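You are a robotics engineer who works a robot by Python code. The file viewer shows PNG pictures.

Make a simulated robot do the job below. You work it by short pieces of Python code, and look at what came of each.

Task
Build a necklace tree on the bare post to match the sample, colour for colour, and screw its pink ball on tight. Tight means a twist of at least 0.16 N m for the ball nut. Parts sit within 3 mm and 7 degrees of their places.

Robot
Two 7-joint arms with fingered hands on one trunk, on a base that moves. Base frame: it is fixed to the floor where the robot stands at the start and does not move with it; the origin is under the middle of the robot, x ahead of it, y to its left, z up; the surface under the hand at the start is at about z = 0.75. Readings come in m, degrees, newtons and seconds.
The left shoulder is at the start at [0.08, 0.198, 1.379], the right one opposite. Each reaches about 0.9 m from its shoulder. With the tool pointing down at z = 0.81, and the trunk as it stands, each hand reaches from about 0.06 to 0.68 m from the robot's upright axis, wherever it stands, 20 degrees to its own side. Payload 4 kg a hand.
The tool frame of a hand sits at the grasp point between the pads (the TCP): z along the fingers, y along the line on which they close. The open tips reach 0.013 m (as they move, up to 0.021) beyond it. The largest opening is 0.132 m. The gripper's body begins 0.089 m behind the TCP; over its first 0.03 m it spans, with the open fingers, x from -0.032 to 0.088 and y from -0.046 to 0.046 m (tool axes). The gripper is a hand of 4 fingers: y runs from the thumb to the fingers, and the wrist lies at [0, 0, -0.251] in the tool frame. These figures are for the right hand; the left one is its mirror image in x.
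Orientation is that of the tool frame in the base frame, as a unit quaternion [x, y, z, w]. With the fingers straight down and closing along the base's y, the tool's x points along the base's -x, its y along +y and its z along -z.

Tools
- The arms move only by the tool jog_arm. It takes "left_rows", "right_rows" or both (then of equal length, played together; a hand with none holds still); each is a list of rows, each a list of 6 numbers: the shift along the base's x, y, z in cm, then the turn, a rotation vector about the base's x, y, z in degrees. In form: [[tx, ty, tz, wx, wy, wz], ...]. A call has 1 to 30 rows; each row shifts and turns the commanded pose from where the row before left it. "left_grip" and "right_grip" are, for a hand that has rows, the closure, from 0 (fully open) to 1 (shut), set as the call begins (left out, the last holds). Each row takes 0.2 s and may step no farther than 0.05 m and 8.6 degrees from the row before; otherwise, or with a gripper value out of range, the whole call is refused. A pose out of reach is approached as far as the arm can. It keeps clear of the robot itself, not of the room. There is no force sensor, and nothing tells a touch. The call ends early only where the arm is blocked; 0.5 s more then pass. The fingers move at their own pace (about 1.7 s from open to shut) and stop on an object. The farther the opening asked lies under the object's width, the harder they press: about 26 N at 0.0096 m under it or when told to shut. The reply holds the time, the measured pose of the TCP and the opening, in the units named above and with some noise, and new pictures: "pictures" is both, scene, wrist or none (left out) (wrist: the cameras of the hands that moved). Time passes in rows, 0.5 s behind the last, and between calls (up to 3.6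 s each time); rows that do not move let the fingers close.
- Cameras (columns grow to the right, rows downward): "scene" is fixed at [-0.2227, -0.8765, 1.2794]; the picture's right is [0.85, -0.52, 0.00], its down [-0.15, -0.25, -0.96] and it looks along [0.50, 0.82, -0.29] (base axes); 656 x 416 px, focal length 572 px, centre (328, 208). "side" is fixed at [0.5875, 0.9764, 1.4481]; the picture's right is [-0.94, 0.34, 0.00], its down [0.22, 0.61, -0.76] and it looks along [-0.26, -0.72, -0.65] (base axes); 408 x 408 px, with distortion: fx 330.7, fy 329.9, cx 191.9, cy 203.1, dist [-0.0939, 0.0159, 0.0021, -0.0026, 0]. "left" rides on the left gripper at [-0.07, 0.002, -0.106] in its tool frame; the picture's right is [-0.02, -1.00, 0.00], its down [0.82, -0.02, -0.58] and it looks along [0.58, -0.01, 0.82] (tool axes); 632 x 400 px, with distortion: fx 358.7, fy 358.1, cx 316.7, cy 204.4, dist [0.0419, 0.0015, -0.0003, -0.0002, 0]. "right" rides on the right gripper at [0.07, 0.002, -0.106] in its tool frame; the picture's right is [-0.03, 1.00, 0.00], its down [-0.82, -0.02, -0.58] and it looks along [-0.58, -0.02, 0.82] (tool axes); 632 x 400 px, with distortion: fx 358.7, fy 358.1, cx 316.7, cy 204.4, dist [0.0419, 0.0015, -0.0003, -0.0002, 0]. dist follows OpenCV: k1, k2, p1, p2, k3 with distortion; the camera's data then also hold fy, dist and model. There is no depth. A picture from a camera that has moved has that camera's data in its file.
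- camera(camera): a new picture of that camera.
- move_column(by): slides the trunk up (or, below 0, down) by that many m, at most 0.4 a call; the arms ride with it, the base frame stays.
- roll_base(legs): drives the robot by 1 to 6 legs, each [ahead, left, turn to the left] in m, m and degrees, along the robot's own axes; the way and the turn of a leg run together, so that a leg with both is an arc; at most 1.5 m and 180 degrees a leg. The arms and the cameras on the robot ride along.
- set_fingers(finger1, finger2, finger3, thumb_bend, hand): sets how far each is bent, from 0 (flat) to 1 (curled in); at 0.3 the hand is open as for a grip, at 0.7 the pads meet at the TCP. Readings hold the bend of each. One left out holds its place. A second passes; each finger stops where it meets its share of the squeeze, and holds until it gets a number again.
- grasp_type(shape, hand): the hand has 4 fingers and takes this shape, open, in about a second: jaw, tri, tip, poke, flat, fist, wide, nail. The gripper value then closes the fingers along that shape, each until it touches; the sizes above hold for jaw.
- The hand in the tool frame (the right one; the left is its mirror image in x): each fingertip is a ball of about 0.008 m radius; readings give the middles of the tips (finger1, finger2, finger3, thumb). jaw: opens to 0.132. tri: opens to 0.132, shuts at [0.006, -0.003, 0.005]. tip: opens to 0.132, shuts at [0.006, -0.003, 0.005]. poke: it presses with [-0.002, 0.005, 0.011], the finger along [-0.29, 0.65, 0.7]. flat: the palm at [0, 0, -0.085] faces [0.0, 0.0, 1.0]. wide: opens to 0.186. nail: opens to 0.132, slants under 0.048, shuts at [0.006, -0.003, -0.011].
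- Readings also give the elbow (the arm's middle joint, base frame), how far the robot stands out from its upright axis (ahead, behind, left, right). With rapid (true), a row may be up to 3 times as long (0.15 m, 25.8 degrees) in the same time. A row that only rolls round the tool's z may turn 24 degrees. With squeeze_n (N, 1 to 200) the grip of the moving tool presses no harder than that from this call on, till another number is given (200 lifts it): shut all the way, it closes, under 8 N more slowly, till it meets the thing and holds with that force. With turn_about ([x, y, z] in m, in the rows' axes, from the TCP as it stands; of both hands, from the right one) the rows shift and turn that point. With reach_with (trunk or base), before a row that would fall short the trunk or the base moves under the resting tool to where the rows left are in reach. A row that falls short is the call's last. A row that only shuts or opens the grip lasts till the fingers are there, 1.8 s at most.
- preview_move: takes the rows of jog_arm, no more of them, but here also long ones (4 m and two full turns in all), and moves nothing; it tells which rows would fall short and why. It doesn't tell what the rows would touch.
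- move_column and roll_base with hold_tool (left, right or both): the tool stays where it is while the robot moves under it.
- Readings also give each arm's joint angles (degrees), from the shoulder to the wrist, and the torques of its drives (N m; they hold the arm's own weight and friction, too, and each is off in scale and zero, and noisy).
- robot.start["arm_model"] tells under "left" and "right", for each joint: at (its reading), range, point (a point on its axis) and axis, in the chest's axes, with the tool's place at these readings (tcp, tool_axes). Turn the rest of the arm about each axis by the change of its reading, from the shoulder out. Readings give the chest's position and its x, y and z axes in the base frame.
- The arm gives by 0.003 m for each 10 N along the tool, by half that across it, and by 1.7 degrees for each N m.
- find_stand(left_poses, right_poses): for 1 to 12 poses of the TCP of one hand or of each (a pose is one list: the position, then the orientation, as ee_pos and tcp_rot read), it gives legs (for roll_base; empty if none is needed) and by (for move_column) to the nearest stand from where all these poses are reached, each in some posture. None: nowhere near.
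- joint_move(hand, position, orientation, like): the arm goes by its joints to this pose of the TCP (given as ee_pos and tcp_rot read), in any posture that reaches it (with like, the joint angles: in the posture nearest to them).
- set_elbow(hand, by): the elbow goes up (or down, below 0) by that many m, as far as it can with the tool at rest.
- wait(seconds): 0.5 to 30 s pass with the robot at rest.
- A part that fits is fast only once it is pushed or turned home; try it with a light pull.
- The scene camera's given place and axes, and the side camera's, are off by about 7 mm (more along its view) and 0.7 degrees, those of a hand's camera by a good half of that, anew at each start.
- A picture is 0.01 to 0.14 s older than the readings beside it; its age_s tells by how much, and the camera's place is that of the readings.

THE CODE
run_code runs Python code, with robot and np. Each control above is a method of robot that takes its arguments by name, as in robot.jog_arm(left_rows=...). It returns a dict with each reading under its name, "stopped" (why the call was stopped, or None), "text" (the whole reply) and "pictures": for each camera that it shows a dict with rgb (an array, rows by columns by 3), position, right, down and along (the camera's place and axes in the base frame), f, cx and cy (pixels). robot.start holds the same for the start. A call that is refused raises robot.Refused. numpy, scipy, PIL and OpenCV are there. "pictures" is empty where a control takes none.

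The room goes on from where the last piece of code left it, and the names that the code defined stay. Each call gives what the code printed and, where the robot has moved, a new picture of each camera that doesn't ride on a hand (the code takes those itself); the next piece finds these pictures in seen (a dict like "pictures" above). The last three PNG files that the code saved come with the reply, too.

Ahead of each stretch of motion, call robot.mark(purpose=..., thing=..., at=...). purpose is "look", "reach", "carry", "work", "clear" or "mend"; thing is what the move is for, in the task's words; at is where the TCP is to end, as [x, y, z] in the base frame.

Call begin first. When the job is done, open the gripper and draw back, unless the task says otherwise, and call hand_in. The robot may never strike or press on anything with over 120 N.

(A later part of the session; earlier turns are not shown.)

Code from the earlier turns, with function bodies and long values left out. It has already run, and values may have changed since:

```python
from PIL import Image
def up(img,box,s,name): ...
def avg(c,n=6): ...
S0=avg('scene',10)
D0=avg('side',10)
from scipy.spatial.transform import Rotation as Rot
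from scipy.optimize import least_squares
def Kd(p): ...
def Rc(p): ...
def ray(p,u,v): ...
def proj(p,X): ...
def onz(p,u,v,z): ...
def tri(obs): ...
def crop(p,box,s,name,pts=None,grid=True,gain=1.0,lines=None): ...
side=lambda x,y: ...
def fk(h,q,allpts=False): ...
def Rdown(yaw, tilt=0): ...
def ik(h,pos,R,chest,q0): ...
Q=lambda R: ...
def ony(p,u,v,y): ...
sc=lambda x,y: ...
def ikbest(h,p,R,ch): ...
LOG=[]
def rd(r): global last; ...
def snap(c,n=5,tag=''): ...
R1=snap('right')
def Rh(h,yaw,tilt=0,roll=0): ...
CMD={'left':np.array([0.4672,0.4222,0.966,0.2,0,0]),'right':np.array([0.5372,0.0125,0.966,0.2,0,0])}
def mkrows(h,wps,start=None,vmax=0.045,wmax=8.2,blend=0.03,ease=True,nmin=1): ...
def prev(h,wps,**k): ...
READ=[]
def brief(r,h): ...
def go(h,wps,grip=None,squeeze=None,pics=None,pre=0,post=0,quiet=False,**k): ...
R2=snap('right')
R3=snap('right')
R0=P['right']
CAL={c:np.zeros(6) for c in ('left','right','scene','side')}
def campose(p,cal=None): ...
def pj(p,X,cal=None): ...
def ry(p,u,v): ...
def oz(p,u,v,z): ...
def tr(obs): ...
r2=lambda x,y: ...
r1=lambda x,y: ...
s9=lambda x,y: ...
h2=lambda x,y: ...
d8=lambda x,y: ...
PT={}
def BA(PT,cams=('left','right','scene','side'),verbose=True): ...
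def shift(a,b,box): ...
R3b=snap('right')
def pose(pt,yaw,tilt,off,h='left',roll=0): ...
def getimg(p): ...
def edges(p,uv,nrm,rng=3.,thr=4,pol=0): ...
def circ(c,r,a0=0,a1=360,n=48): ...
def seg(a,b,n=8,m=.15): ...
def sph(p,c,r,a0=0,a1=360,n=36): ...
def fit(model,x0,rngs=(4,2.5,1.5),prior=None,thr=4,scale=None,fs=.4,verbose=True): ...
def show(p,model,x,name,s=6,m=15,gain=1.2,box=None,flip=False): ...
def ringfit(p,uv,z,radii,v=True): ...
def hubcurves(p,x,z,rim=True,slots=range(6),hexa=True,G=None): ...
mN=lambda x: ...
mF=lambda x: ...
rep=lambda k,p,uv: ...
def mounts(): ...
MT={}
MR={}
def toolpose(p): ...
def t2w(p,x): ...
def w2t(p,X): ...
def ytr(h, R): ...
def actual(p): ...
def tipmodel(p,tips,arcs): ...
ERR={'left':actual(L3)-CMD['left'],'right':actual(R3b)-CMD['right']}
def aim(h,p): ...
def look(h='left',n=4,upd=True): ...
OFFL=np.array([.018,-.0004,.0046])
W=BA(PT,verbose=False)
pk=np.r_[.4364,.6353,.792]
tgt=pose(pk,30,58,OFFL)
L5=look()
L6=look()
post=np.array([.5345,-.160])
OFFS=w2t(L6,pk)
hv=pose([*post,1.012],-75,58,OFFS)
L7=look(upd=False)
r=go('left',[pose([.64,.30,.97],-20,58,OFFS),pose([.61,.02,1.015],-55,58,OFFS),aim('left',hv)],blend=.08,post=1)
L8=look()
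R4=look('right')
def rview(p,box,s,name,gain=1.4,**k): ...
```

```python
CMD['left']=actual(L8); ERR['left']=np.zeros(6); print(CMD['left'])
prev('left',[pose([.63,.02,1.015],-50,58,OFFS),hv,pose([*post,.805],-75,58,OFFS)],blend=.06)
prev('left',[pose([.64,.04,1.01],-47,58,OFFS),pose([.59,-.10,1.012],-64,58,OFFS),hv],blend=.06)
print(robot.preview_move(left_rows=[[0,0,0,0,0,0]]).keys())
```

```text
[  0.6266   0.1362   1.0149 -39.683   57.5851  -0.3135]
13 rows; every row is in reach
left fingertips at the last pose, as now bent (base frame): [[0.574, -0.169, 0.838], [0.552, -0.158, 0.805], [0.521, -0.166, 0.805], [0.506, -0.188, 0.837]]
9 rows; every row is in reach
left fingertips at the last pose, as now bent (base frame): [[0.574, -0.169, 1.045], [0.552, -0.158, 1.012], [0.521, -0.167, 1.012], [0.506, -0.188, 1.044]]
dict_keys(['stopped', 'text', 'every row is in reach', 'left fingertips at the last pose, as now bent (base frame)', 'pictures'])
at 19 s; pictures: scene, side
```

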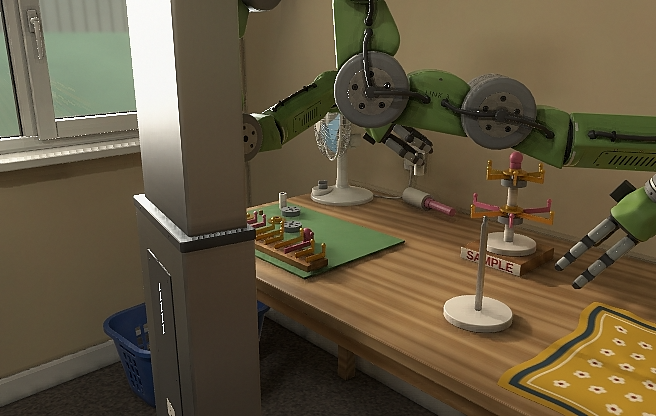

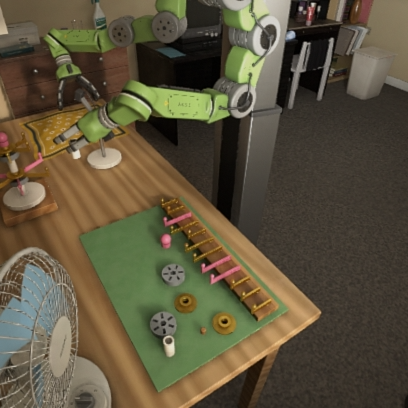

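```python
_go=go
def go(h,wps,check=True,**k):
    if check:
        kk={a:b for a,b in k.items() if a in('vmax','wmax','blend','ease','nmin')}
        rows,_=mkrows(h,wps,**kk)
        if 2<len(rows)<=30:
            t=robot.preview_move(**{h+'_rows':rows})['text']
            if 'every row is in reach' not in t: raise RuntimeError(t)
    r=_go(h,wps,**k)
    if r['stopped']:
        y=CMD[h][3]; p=snap(h,1); CMD[h]=actual(p); ERR[h]=np.zeros(6)
        raise RuntimeError('stopped; CMD reset to %s'%CMD[h])
    return r
r=go('left',[pose([.64,.04,1.01],-47,58,OFFS),pose([.59,-.10,1.012],-64,58,OFFS),hv],blend=.06,vmax=.035,post=1)
L9=look(); R4=look('right'); print(actual(L9)-hv)
crop(L9,(160,100,480,400),4,'a.png',gain=1.2,pts=[pj(L9,W[k])[0] for k in ('top','foot')])
rview(R4,(220,240,420,400),6,'b.png');
```

```text
left t 22.0 pos [0.5371, -0.1646, 1.0318] cmd [  0.537   -0.1663   1.0308 -75.      58.       0.    ] w 0.0566 q [-31.9, -32.1, 51.8, 92.8, 61.9, -81.0, 69.9] stop None
[-0.001   0.0018  0.0026 -0.1444  0.0226 -0.0369]
at 22 s; pictures: scene, side, a.png, b.png
```

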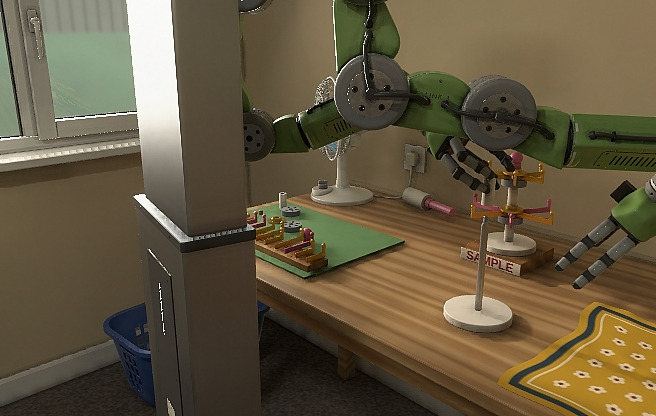

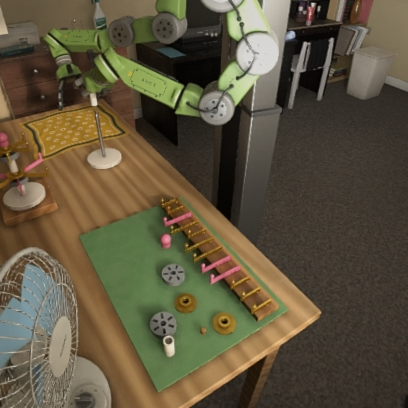

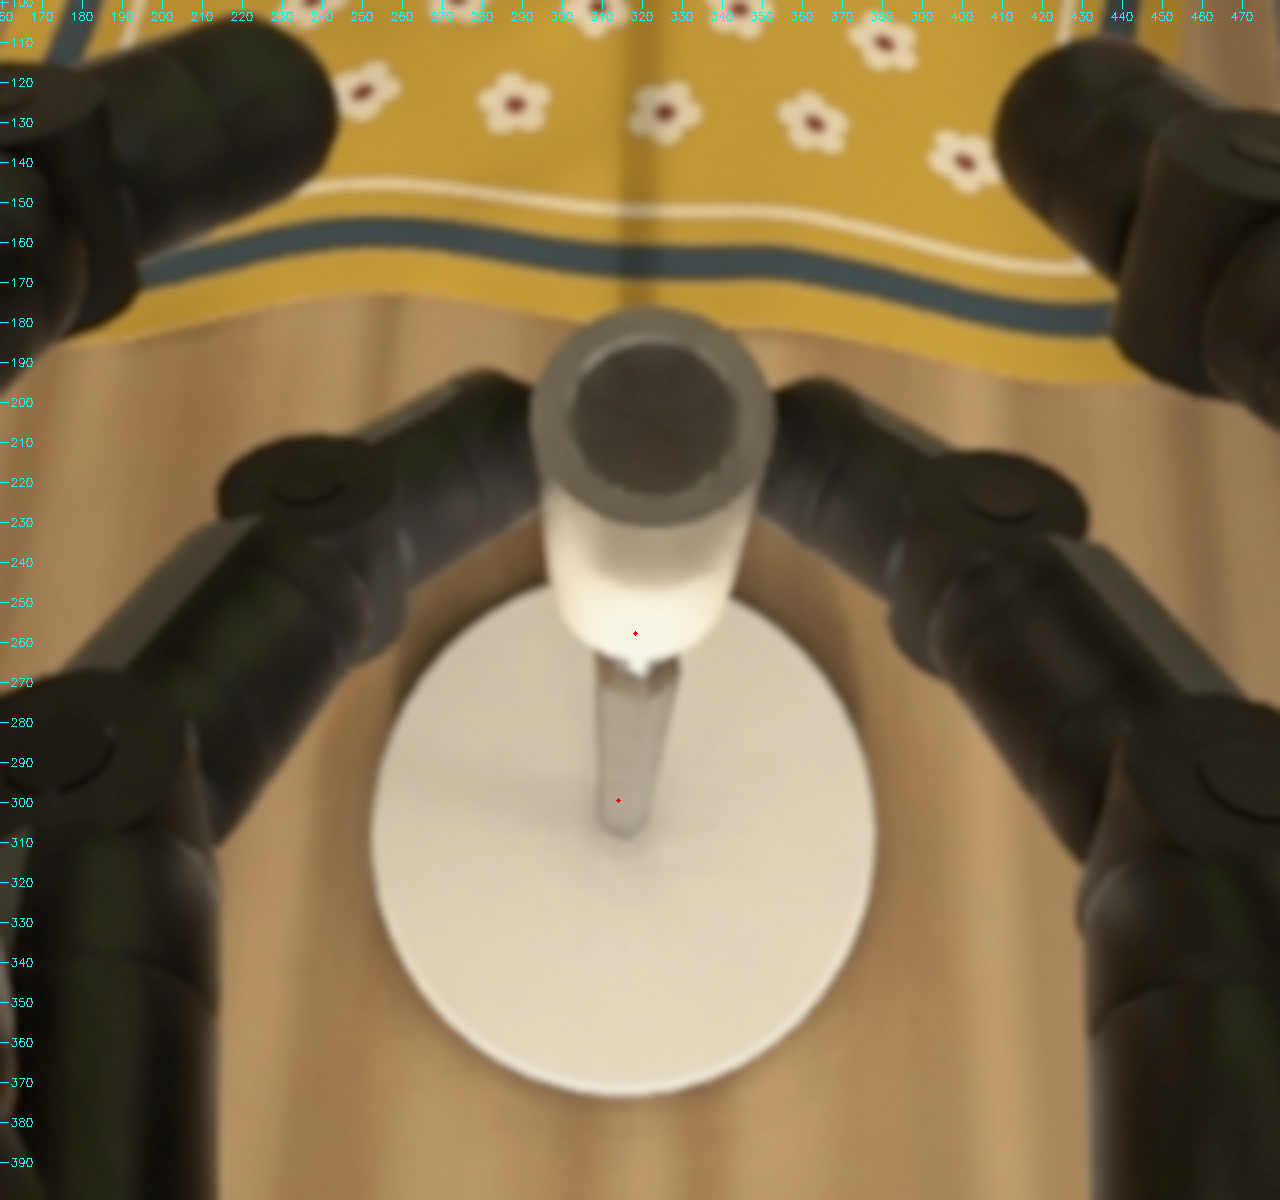

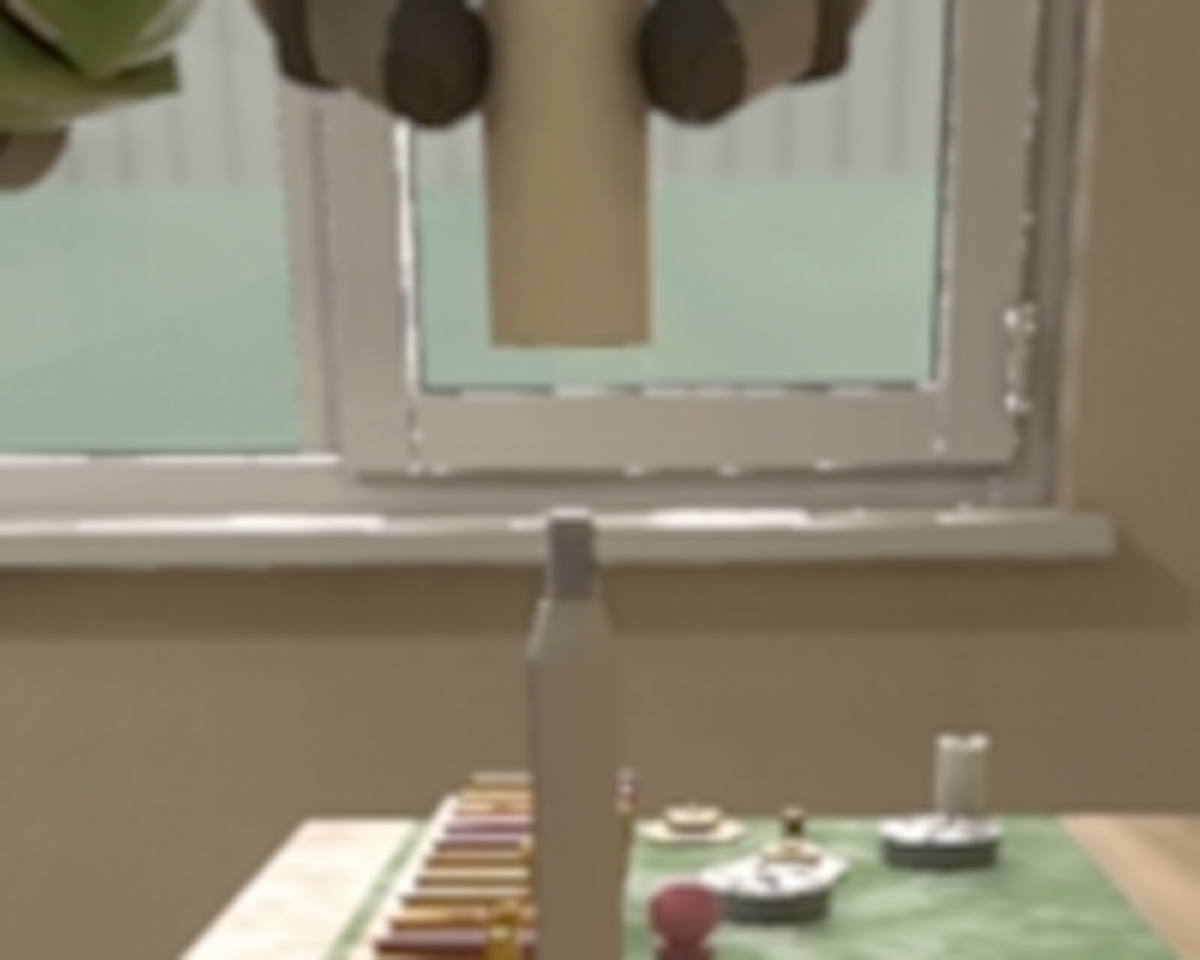

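```python
L9=look(); R4=look('right')
def arcfit(p,c,r,arcs,free_r=True,v=True):
    mdl=lambda x:[(p,circ([x[0]/1000,x[1]/1000,c[2]],x[2]/1000,a,b,int((b-a)/5))) for a,b in arcs]
    x=fit(mdl,[c[0]*1000,c[1]*1000,r],rngs=(6,3,1.5),prior=[30,30,5 if free_r else .01],verbose=v)
    return tuple(pj(p,[x[0]/1000,x[1]/1000,c[2]])[0]),mdl,x
f9,m,x=arcfit(L9,[.535,-.158,.767],65,[(-45,60),(150,255)]); print(f9); show(L9,m,x,'a.png',s=6)
f4,m,x=arcfit(R4,[.535,-.159,.767],65,[(-230,90)]); print(f4); show(R4,m,x,'b.png',s=6)
f0,m,x=arcfit(R0,[.535,-.159,.767],65,[(0,200)]); print(f0)
fs,m,x=arcfit(S0,[.535,-.159,.767],65,[(60,380)]); print(fs)
fd,m,x=arcfit(D0,[.535,-.159,.767],65,[(-70,250)]); print(fd)
from scipy import ndimage as ndi
def flowers(p):
    im=p['rgb'].astype(float); g=im[...,1]
    mask=(im[...,0]>1.55*g)&(g<95)
    lab,n=ndi.label(mask); out=[]
    for i in range(1,n+1):
        ys,xs=np.nonzero(lab==i)
        if not 4<=len(xs)<=150: continue
        u,v=xs.mean(),ys.mean(); X=oz(p,u,v,.753)
        if X[1]>-.25 or not(.3<X[0]<.9): continue
        R=int(np.sqrt(len(xs)/3.14)+3); a,b=int(round(u)),int(round(v))
        if a<R or b<R or a>631-R or b>399-R: continue
        sub=g[b-R:b+R+1,a-R:a+R+1]
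        if np.median(np.r_[sub[0],sub[-1],sub[:,0],sub[:,-1]])<130: continue
        w=np.clip((sub.max()+sub.min())/2-sub,0,None); yy,xx=np.mgrid[-R:R+1,-R:R+1]
        out.append((a+(w*xx).sum()/w.sum(),b+(w*yy).sum()/w.sum(),X))
    return out
FL={n:flowers(p) for n,p in (('L8',L8),('L9',L9),('R2',R2))}
for n in FL: print(n,[(round(u,1),round(v,1),X[:2].round(3).tolist()) for u,v,X in FL[n]])
```

```text
fit [ 532.74 -158.64   64.72] sd [0.07 0.1  0.05] n 45 med 0.08 inl 1.0
(np.float64(315.5442835133975), np.float64(303.5251611331698))
fit [ 536.46 -160.1    63.18] sd [0.07 0.1  0.06] n 67 med 0.1 inl 1.0
(np.float64(320.69177853400845), np.float64(115.43659002591585))
fit [ 533.28 -158.88   64.13] sd [0.11 0.26 0.15] n 33 med 0.1 inl 0.94
(np.float64(162.49219906543914), np.float64(205.4497496080213))
fit [ 532.32 -162.55   64.14] sd [0.21 0.19 0.13] n 67 med 0.1 inl 0.97
(np.float64(477.0334839246093), np.float64(309.18441892289366))
fit [ 535.66 -157.92   64.87] sd [0.32 0.72 0.33] n 49 med 0.12 inl 0.9
(np.float64(103.87989122363503), np.float64(156.34464207980582))
L8 []
L9 [(np.float64(354.5), np.float64(55.4), [0.574, -0.51]), (np.float64(403.4), np.float64(89.7), [0.495, -0.47]), (np.float64(237.9), np.float64(99.2), [0.707, -0.389]), (np.float64(309.2), np.float64(101.1), [0.615, -0.414]), (np.float64(250.2), np.float64(122.6), [0.679, -0.359]), (np.float64(288.4), np.float64(125.8), [0.629, -0.369]), (np.float64(325.6), np.float64(127.7), [0.582, -0.38]), (np.float64(363.3), np.float64(130.5), [0.533, -0.39])]
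R2 [(np.float64(52.4), np.float64(16.1), [0.679, -0.359]), (np.float64(19.5), np.float64(32.8), [0.708, -0.39]), (np.float64(91.2), np.float64(69.9), [0.725, -0.333])]
at 22 s; pictures: a.png, b.png
```

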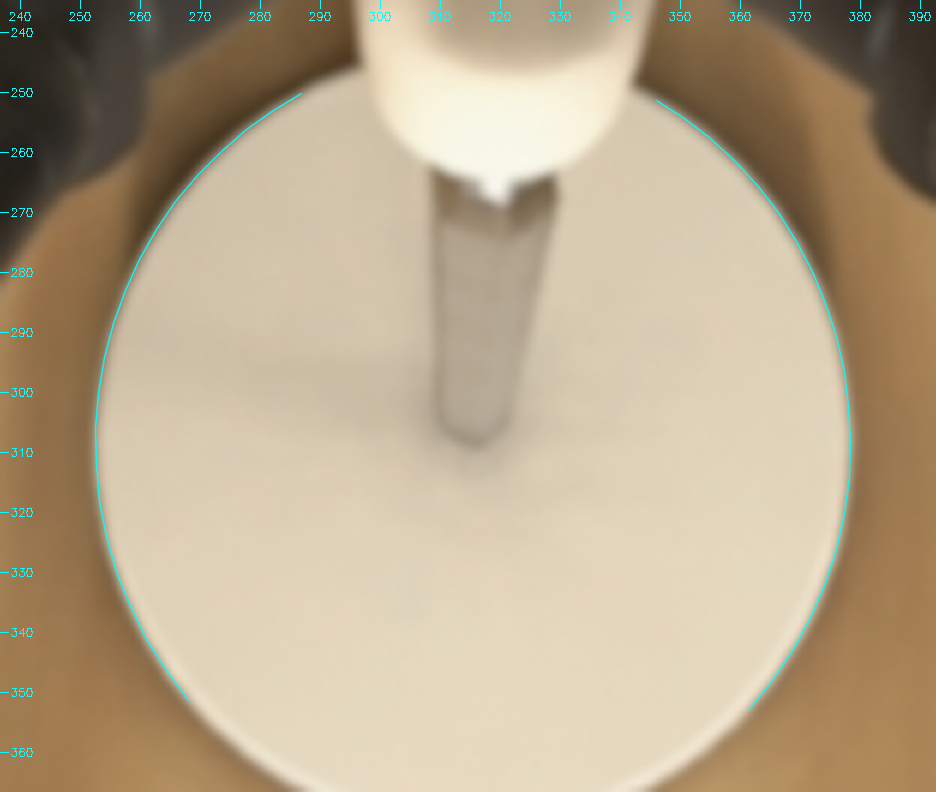

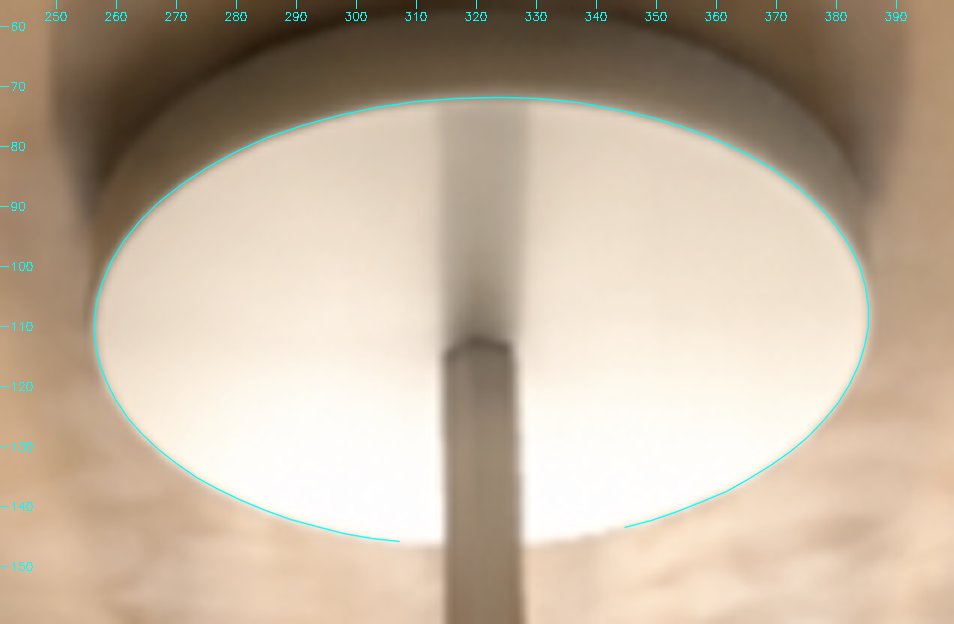

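```python
crop(L8,(160,0,420,160),5,'a.png',gain=1.2)
crop(R4,(300,270,345,350),12,'b.png',gain=1.3)
crop(L9,(295,235,345,320),12,'c.png',gain=1.0)
print(R4['position'],R3['position'],R3b['position'],shift(R3,R4,(250,50,390,150)),pj(R4,W['foot'])-pj(R3,W['foot']))
```

```text
[ 0.613  -0.4587  0.9692] [ 0.6111 -0.459   0.9702] [ 0.6114 -0.4591  0.9703] [0.604 0.955] [[2.4733 0.3038]]
at 22 s; pictures: a.png, b.png, c.png
```

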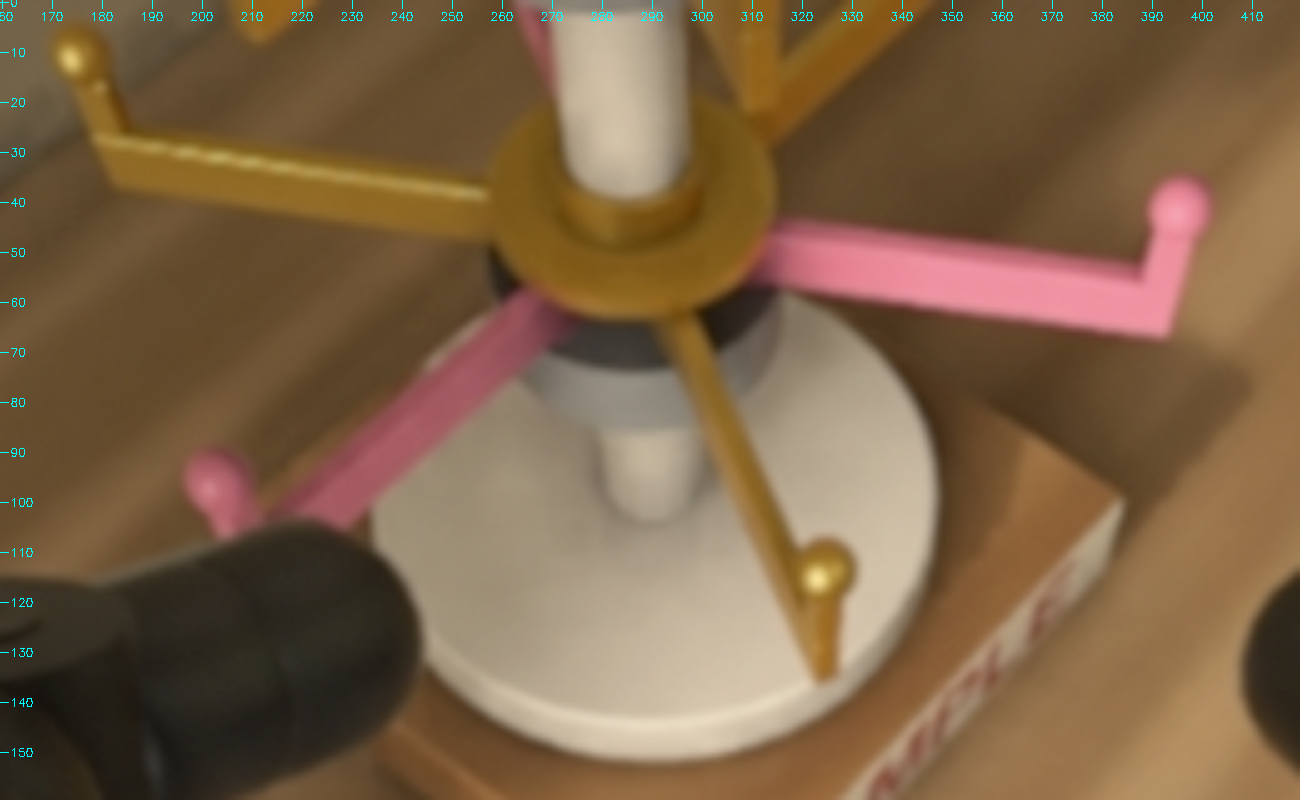

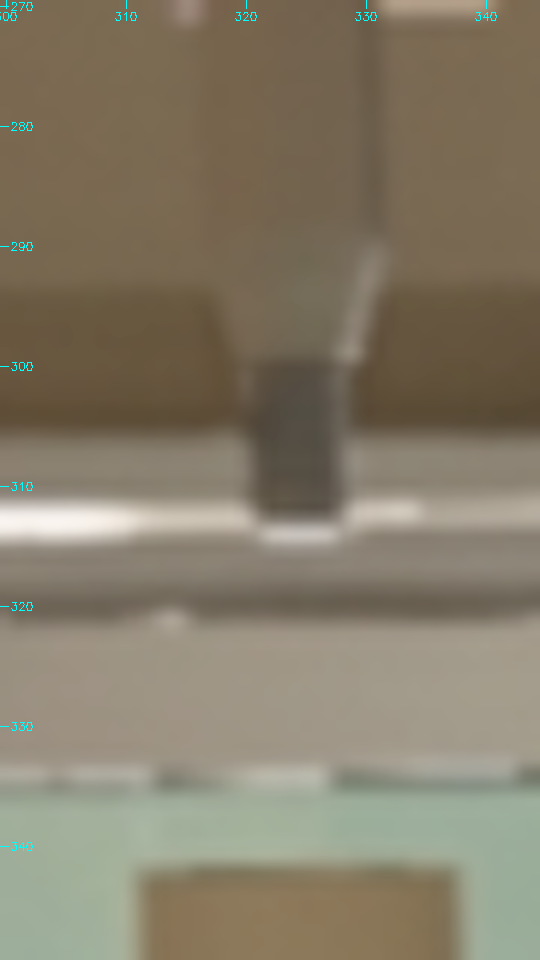

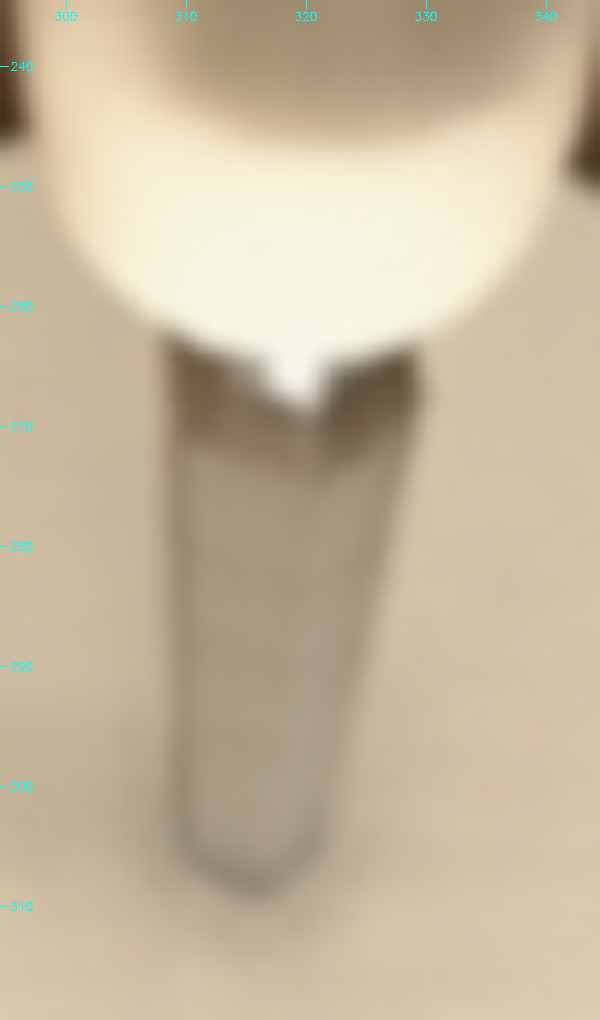

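```python
seenp=[]
for p in LOG:
    if p['cam']=='right' and p['position'][1]<-.4:
        print(actual(p),shift(R3,p,(250,50,390,150)),shift(R3,p,(380,300,460,390)),pj(p,W['foot'])-pj(R3,W['foot']))
for h,c,r in READ: print(r['time_s'],r['right_ee_pos'],r['right_tcp_rot'],'|',np.array(r['left_ee_pos'])-c[:3] if h=='left' else '',r['chest position'])
```

```text
[  0.5819  -0.3446   0.9237 104.9401 -35.1367  -0.2752] [-0. -0.] [-0.  0.] [[0. 0.]]
[  0.5823  -0.3447   0.9236 104.8812 -35.0703  -0.2696] [0.7534 0.3595] [0.6577 0.5332] [[0.6257 0.4475]]
[  0.5825  -0.3448   0.9237 104.8732 -35.0769  -0.2704] [0.7187 0.4103] [ 0.7317 -0.2358] [[0.7357 0.4719]]
[  0.5839  -0.3442   0.9229 104.9215 -35.2305  -0.2028] [0.6052 0.954 ] [ 0.3082 -0.2625] [[2.4733 0.3038]]
[  0.5839  -0.3442   0.9229 104.9215 -35.2305  -0.2028] [0.604 0.955] [ 0.3061 -0.2653] [[2.4733 0.3038]]
4.4 [0.5442, -0.1499, 1.016] [-0.187, 0.974, 0.025, 0.128] |  [0.1488, 0.0007, 1.3754]
7.3 [0.5832, -0.344, 0.9245] [0.757, -0.58, -0.241, -0.183] |  [0.1501, -0.0005, 1.3759]
10.6 [0.5835, -0.3435, 0.924] [0.756, -0.581, -0.239, -0.182] | [-0.0016 -0.0003  0.0005] [0.15, -0.0004, 1.3759]
12.1 [0.5834, -0.3433, 0.924] [0.756, -0.581, -0.239, -0.182] | [-0.0023 -0.0015 -0.0007] [0.15, -0.0002, 1.3759]
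12.8 [0.5834, -0.3434, 0.924] [0.756, -0.581, -0.239, -0.182] | [-0.0012 -0.0012 -0.0009] [0.15, -0.0002, 1.3759]
15.2 [0.5834, -0.3434, 0.924] [0.756, -0.581, -0.239, -0.182] | [-0.002  -0.0015 -0.0008] [0.15, -0.0003, 1.3758]
18.6 [0.5835, -0.3438, 0.9239] [0.756, -0.58, -0.241, -0.183] | [ 0.0902  0.3004 -0.0149] [0.1502, -0.0002, 1.3731]
22.0 [0.5836, -0.3457, 0.9245] [0.757, -0.579, -0.241, -0.183] | [0.0001 0.0017 0.001 ] [0.1505, -0.0011, 1.3716]
at 22 s; pictures: none, as the robot has not moved
```

```python
def campose(p,cal=None):
    c=(CAL[p['cam']] if cal is None else cal)
    if '_R' not in p:
        U,_,Vt=np.linalg.svd(Rc(p)); p['_R']=(U@Vt).T
    R=p['_R']; c=c+p.get('d',0)
    return R@Rot.from_rotvec(np.radians(c[:3])).as_matrix(), p['position']+R@c[3:6]/1000
def toolpose(p):
    campose(p); h=p['cam']; d=p.get('d',np.zeros(6)); R0_=p['_R']@Rot.from_rotvec(np.radians(d[:3])).as_matrix()
    R=R0_@MR[h].T; return p['position']+p['_R']@d[3:]/1000-R@MT[h],R
from scipy.sparse import lil_matrix
def BA(PT,extra=None,verbose=(),sig=.35):
    cams=('left','right','scene','side')
    keys=list(PT); X0=np.array([tr(PT[k])[0] for k in keys])
    pics=[]
    for k in keys:
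        for p,u,v in PT[k]:
            if p['cam'] in('left','right') and not any(p is q for q in pics): pics.append(p)
    pri={'left':(.3,2.5),'right':(.3,2.5),'scene':(.5,5),'side':(.5,5)}
    n0=24+6*len(pics)
    grp={}
    for i,k in enumerate(keys):
        for p,u,v in PT[k]: grp.setdefault(id(p),[p,[],[]]); grp[id(p)][1].append(i); grp[id(p)][2].append((u,v))
    def f(x):
        res=[]
        for i,c in enumerate(cams):
            CAL[c]=x[6*i:6*i+6].copy(); res+=[CAL[c][:3]/pri[c][0],CAL[c][3:]/pri[c][1]]
        for i,p in enumerate(pics):
            p['d']=x[24+6*i:30+6*i].copy(); s=p.get('loose',1); res+=[p['d'][:3]/.08/s,p['d'][3:]/.7/s]
        X=x[n0:].reshape(-1,3)/1000
        for p,ii,uv in grp.values(): res.append(((pj(p,X[ii])-uv)/(sig if p['cam'] in('left','right') else .4)).ravel())
        if extra: res.append(np.array(extra(dict(zip(keys,X*1000)))))
        return np.concatenate(res)
    x0=np.r_[np.concatenate([CAL[c] for c in cams]),np.concatenate([p.get('d',np.zeros(6)) for p in pics]),X0.ravel()*1000]
    s=least_squares(f,x0,loss='soft_l1',f_scale=1.5,max_nfev=40); f(s.x)
    sd=np.sqrt(np.diag(np.linalg.inv(s.jac.T@s.jac)))
    for i,c in enumerate(cams): print(c,CAL[c].round(2),'+-',sd[6*i:6*i+6].round(2))
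    out=dict(zip(keys,s.x[n0:].reshape(-1,3)/1000))
    print('pic d rms',np.sqrt(np.mean([p['d']**2 for p in pics],0)).round(2))
    for k in verbose:
        i=keys.index(k); print(k,out[k],sd[n0+3*i:n0+3*i+3].round(1),np.round([pj(p,out[k])[0]-[u,v] for p,u,v in PT[k]],1).tolist())
    return out
a5=lambda x,y:(160+(x+.5)/5-.5,(y+.5)/5-.5)
PT['foot']=[(S0,*fs),(D0,*fd),(R0,*f0),(R4,*f4),(L9,*f9),(R3,f4[0]-.6,f4[1]-.95)]
PT['top']=[(S0,484.2,215.7),(R2,312.2,67.5),(R3,323.6,313.2),(R4,324.2,314.0)]
PT['sp1'].append((L8,*a5(1180,209))); PT['sg1'].append((L8,*a5(826,569))); PT['sp2'].append((L8,*a5(217,481)))
PT['plC'].append((L8,*a5(1122,498)))
PT['fl1']=[(L9,250.2,122.6),(R2,52.4,16.1)]; PT['fl2']=[(L9,237.9,99.2),(R2,19.5,32.8)]
R1['loose']=2
def extra(X):
    r=list((X['foot'][:2]-X['top'][:2])/.1)
    r+=[(X['slvA'][2]-X['slvB'][2])/.1,(X['hubF'][2]-X['hubN'][2])/.1,(X['cap1'][2]-X['cap2'][2])/.1]
    zs=np.array([X['b%d'%i][2] for i in range(12)]); r+=list((zs-zs.mean())/.3)
    for ks in (('sp1','sg1','sp2','sp3','sg3'),('su1','su2','su3','su5','su6')):
        zs=np.array([X[k][2] for k in ks]); r+=list((zs-zs.mean())/.3)
    return r
KEY=('foot','top','slvA','slvB','hubF','hubN','cap1','cap2','ball','sp1','sg1','su1','sball','plB','fl1','fl2','b5')
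W=BA(PT,extra,KEY)
```

```text
left [ 0.12 -0.25 -0.11 -2.24  3.41  0.18] +- [0.16 0.18 0.1  1.28 1.06 0.87]
right [ 0.15 -0.1  -0.32 -2.57  1.    0.52] +- [0.09 0.09 0.08 0.79 1.12 0.85]
scene [-0.06 -0.55 -0.14 -6.08  1.04  0.4 ] +- [0.11 0.11 0.09 2.81 2.83 2.08]
side [-0.01  0.09 -0.21 -0.55 -1.04  3.03] +- [0.18 0.17 0.16 2.82 2.89 2.18]
pic d rms [0.02 0.02 0.03 0.37 0.22 0.28]
foot [ 0.5339 -0.1586  0.7643] [0.7 0.6 1.1] [[-0.5, -0.2], [0.2, 0.1], [0.0, 0.0], [0.1, -0.1], [-0.0, -0.1], [0.0, 0.0]]
top [ 0.5339 -0.1586  0.9554] [0.7 0.6 1. ] [[0.2, -0.3], [-0.0, 0.0], [-0.1, -0.1], [0.1, 0.0]]
slvA [0.4357 0.636  0.8065] [0.9 1.  1. ] [[0.2, 0.1], [0.2, 0.0], [-0.1, -0.1], [-0.2, -0.2], [-0.1, 0.2], [0.1, -0.0]]
slvB [0.5188 0.6535 0.8065] [1.1 1.1 1. ] [[0.2, -0.1], [0.2, -0.2], [-0.3, 0.0], [0.0, 0.1], [-0.0, -0.1]]
hubF [0.5148 0.5933 0.7726] [1.  1.  1.2] [[-0.2, -0.4], [-0.0, 0.0], [0.0, -0.0]]
hubN [0.4516 0.4679 0.7726] [0.9 1.  1.2] [[-0.4, -0.0], [0.2, 0.4], [0.1, -0.1]]
cap1 [0.3838 0.6331 0.7687] [0.8 1.  1.1] [[0.2, 0.1], [0.1, -0.4], [0.0, -0.1], [-0.1, 0.1]]
cap2 [0.448  0.5529 0.7687] [0.9 0.9 1.1] [[-0.4, -0.1], [0.3, 0.1], [0.1, -0.0], [0.0, -0.1]]
ball [0.4379 0.3555 0.7794] [0.9 0.9 1.2] [[-0.1, 0.5], [0.1, 0.0], [0.0, 0.1]]
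sp1 [ 0.7406 -0.0421  0.8893] [1.  0.8 1. ] [[-0.0, -0.0], [-0.1, 0.1], [-0.0, -0.0]]
sg1 [0.7194 0.0555 0.8894] [0.9 0.8 1. ] [[-0.2, -0.0], [0.3, -0.2], [-0.1, -0.2], [-0.1, 0.3]]
su1 [ 0.7654 -0.0199  0.9795] [1.4 1.  1. ] [[0.0, 0.0], [-0.0, 0.3], [-0.0, 0.1]]
sball [0.8208 0.0285 0.9986] [4.9 3.2 1.7] [[0.0, -0.0], [0.0, -0.1]]
plB [0.7189 0.083  0.7785] [0.8 0.9 1.1] [[0.2, 0.2], [-0.0, -0.7], [-0.1, 0.2], [0.2, 0.2]]
fl1 [ 0.6798 -0.3588  0.7518] [2.3 2.4 3.9] [[0.0, 0.0], [-0.0, 0.0]]
fl2 [ 0.7084 -0.3896  0.7516] [2.8 2.9 4.2] [[0.0, 0.1], [-0.1, 0.0]]
b5 [0.3886 0.4525 0.8009] [0.9 0.9 1. ] [[0.4, 0.1], [0.0, -0.0], [-0.0, 0.1]]
at 22 s; pictures: none, as the robot has not moved
```

```python
def hexv(x,y,yaw,z,af=11.0):
    a=np.radians(yaw+30+60*np.arange(6)); R=af/np.sqrt(3)
    return np.c_[x+R*np.cos(a),y+R*np.sin(a),np.full(6,z)]/1000
def postcurves(p,x,y,yaw,z0,z1,af=11.0,foot=False,shoulder=False,inner=True,zf=764.3,zs=936):
    t=campose(p)[1]; out=[]
    A=hexv(x,y,yaw,z0,af);B=hexv(x,y,yaw,z1,af)
    vis=[(np.array([np.cos(np.radians(yaw+60*k)),np.sin(np.radians(yaw+60*k))])@(t[:2]-[x/1000,y/1000]))>af/2000 for k in range(6)]
    return A,B,vis
def mkpost(p,x,z0,z1,foot,sh,inner=False):
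    A,B,vis=postcurves(p,x[0],x[1],x[2],z0,z1)
    def m(x,af,zs=936):
        A=hexv(x[0],x[1],x[2],z0,af);B=hexv(x[0],x[1],x[2],z1,af);F=hexv(x[0],x[1],x[2],764.3,af);S=hexv(x[0],x[1],x[2],zs,af); out=[]
        for k in range(6):
            a,b=vis[k],vis[(k+1)%6]
            if a!=b or (inner and a and b): out.append((p,seg(A[k],B[k],20,.02)))
            if vis[k]:
                if foot: out.append((p,seg(F[k-1],F[k],4,.25)))
                if sh: out.append((p,seg(S[k-1],S[k],5,.2)))
        return out
    return m
x0=[533.9,-158.6,27]
m2=mkpost(R2,x0,915,934,False,True,True)
x=fit(lambda x:m2(x,x[3],x[4]),x0+[11,936],prior=[1,1,10,1,2],thr=2); show(R2,lambda x:m2(x,x[3],x[4]),x,'a.png',s=10)
m1=mkpost(R1,x0,766,830,True,False,False)
x=fit(lambda x:m1(x,x[3]),x0+[11],prior=[3,3,10,1],thr=2); show(R1,lambda x:m1(x,x[3]),x,'b.png',s=8)
m9=mkpost(L9,x0,770,930,True,True,False)
x=fit(lambda x:m9(x,x[3]),x0+[11],prior=[3,3,10,1],thr=2)
def sil(p,a,b,r,n=14,m=.05):
    t=campose(p)[1]; ax=(b-a)/np.linalg.norm(b-a); d=t-a; d=d-ax*(d@ax); D=np.linalg.norm(d); d/=D; e=np.cross(ax,d)
    return [(p,seg(a+o,b+o,n,m)) for o in (r*(d*r/D+s*e*np.sqrt(1-(r/D)**2)) for s in(1,-1))]
def circ3(c,ax,r,a0=0,a1=360,n=40):
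    ax=ax/np.linalg.norm(ax); e1=np.array([1.,0,0])-ax*ax[0]; e1/=np.linalg.norm(e1); e2=np.cross(ax,e1)
    a=np.radians(np.linspace(a0,a1,n))[:,None]; return c+r*(np.cos(a)*e1+np.sin(a)*e2)
def ms(x):
    top=x[:3]/1000; ax=np.array([np.radians(x[3]),np.radians(x[4]),1]); ax/=np.linalg.norm(ax); bot=top-ax*x[5]/1000
    return [(L9,circ3(top,ax,.011)),(L9,circ3(top,ax,.0073)),(L9,circ3(bot,ax,.011,30,180,20))]+sil(R4,bot,bot+ax*.028,.011)+[(R4,circ3(bot,ax,.011,230,340,12))]
c=t2w(L9,OFFS)+[0,0,.0145]; print(c)
xs=fit(ms,np.r_[c*1000,0,0,52.5],prior=[3,3,3,3,3,.5]); 
im=show(L9,lambda y:ms(xs)+m9(x,x[3]),None,'c.png',s=7)
print('bottom',xs[:2]-np.radians(xs[3:5])*xs[5])
```

```text
fit [ 534.37 -158.43   27.86   11.98  937.37] sd [0.87 0.31 0.35 0.14 1.83] n 85 med 0.05 inl 0.88
fit [ 535.77 -159.37   27.21   12.32] sd [0.07 0.16 1.8  0.19] n 46 med 0.09 inl 0.98
fit [ 534.57 -159.19   20.94   12.64] sd [0.05 0.12 1.48 0.14] n 69 med 0.1 inl 0.94
[ 0.5337 -0.1581  1.0288]
fit [ 535.11 -158.7  1028.3     0.26    1.32   52.4 ] sd [0.04 0.11 0.22 0.13 0.15 0.24] n 141 med 0.23 inl 0.74
bottom [ 534.8663 -159.904 ]
at 22 s; pictures: a.png, b.png, c.png
```

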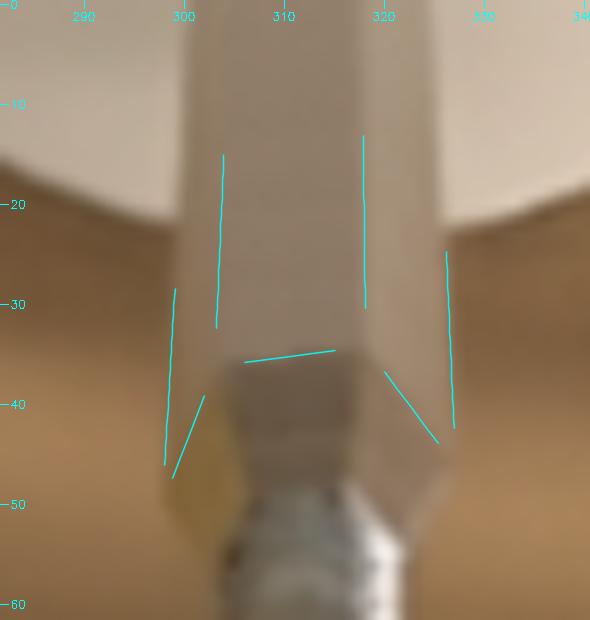

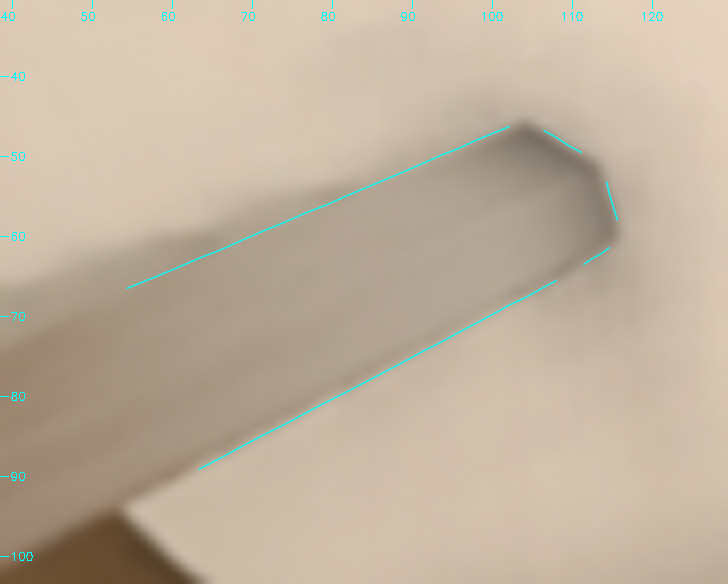

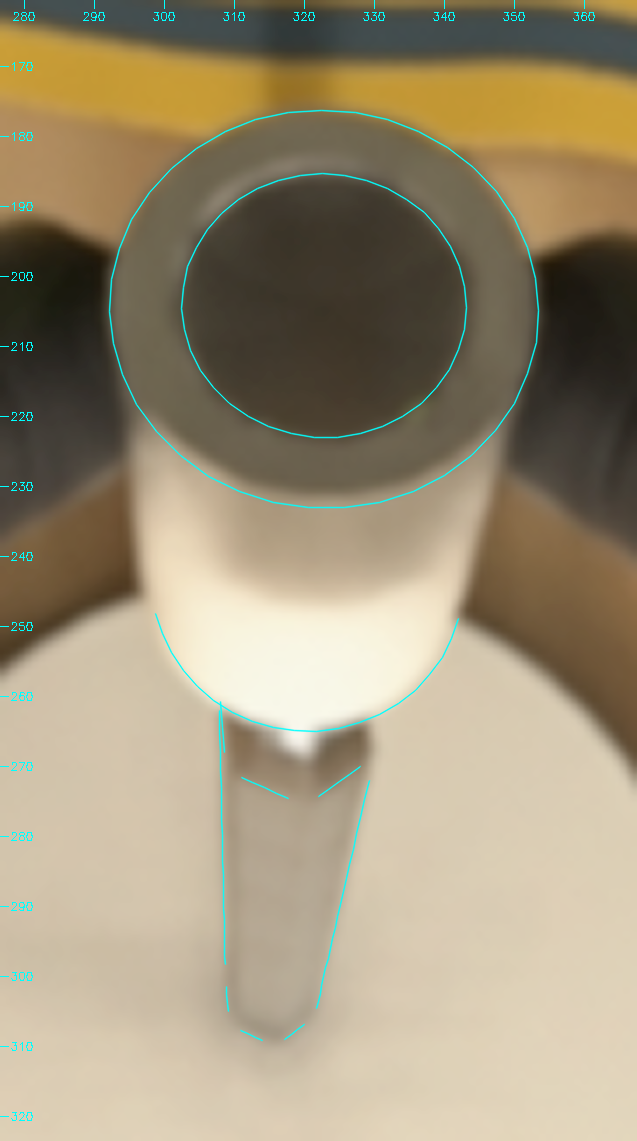

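```python
def rel(h,d,rot=(0,0,0)): return CMD[h]+np.r_[np.array(d)/1000,rot]
r=go('left',[rel('left',[-.4,.3,-18]),rel('left',[-.4,.3,-75])],vmax=.015,post=1)
La=look(); Ra=look('right')
print(r['left_fingertips'],shift(R4,Ra,(250,50,390,150)),shift(L9,La,(296,178,352,228)))
crop(La,(160,100,480,400),3,'a.png',gain=1.2)
rview(Ra,(200,40,440,400),3,'b.png');
```

```text
left t 23.9 pos [0.5362, -0.1657, 0.9548] cmd [  0.5366  -0.166    0.9558 -75.      58.       0.    ] w 0.0566 q [-31.9, -30.0, 43.5, 85.8, 61.9, -68.6, 56.0] stop None
[[-0.0176, 0.0345, 0.0047], [0.0184, 0.0164, 0.0083], [0.018, -0.0154, 0.0075], [-0.0186, -0.035, 0.0051]] [-0.0748 -0.0703] [ 0.3875 -1.1842]
at 24 s; pictures: scene, side, a.png, b.png
```

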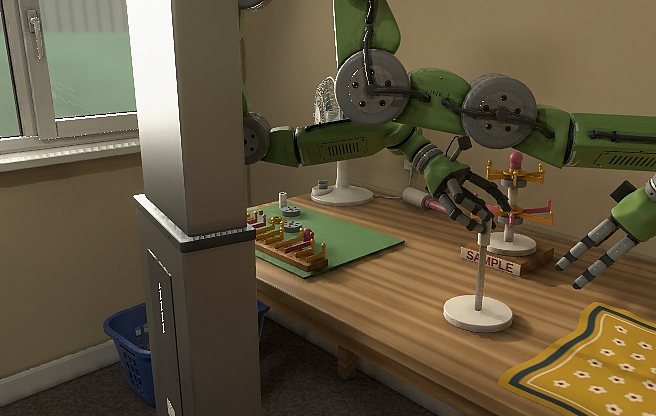

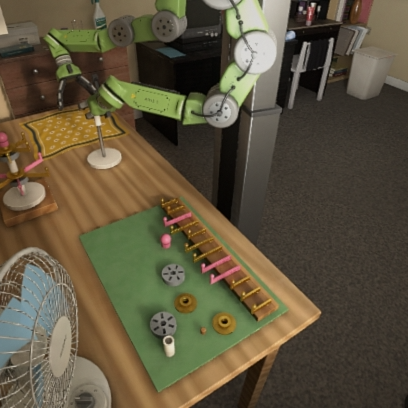

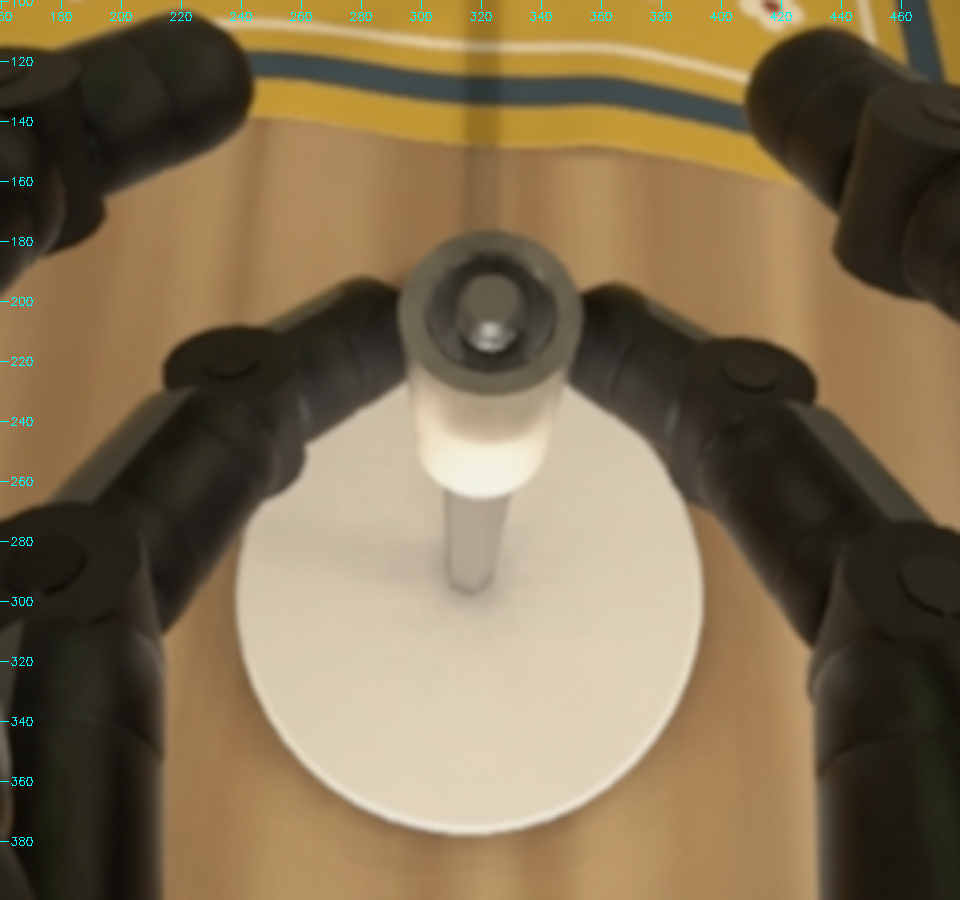

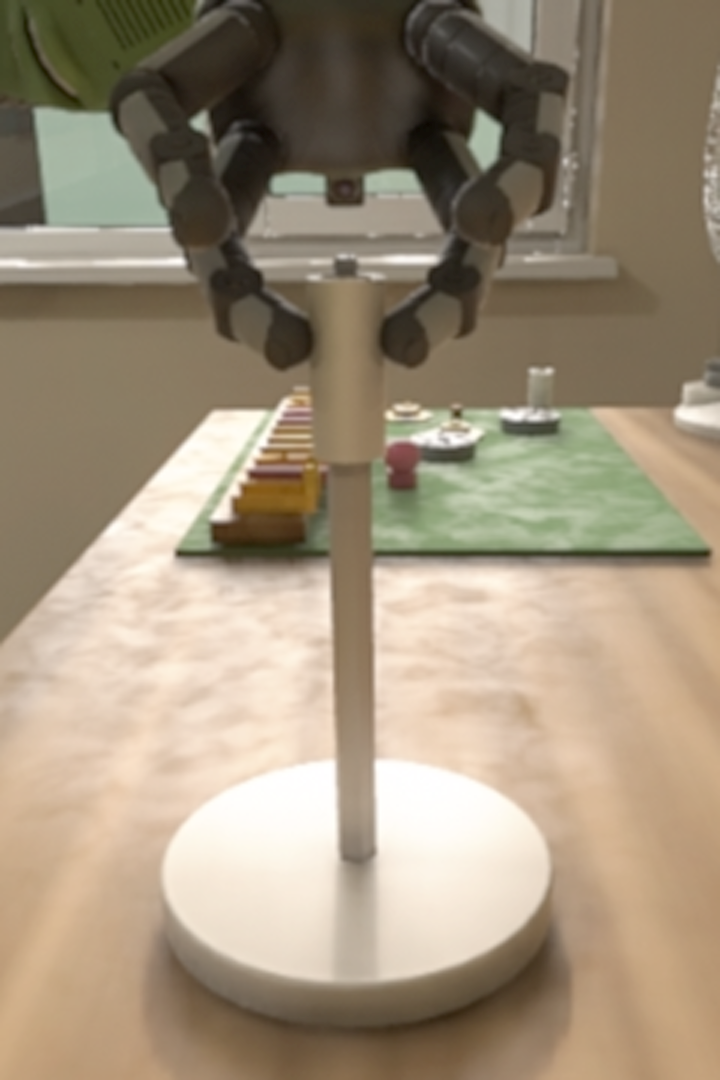

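```python
def zat(p,v,u,xy):
    t,r=ry(p,u,v); s=((np.array(xy)-t[:2])@r[:2])/(r[:2]@r[:2]); return t[2]+s*r[2]
post=W['foot'][:2].copy()
print('sleeve bottom z',zat(Ra,399.5-463/3,324,post+.011*np.array([.259,-.966])))
r=go('left',[rel('left',[0,0,-131])],vmax=.02,post=1)
Lb=look(); Rb=look('right')
print(r['left_fingertips'],shift(R4,Rb,(250,50,300,120)))
crop(Lb,(160,0,480,400),3,'a.png',gain=1.2)
rview(Rb,(230,50,410,330),4,'b.png');
```

```text
sleeve bottom z 0.9001606139244027
left t 25.8 pos [0.5372, -0.1643, 0.8232] cmd [  0.5366  -0.166    0.8248 -75.      58.       0.    ] w 0.0566 q [-31.9, -18.7, 27.0, 69.9, 69.8, -51.9, 30.2] stop None
[[-0.0176, 0.0345, 0.0047], [0.0181, 0.0153, 0.0078], [0.018, -0.0154, 0.0075], [-0.0186, -0.035, 0.0051]] [-0.0546  0.1221]
at 26 s; pictures: scene, side, a.png, b.png
```

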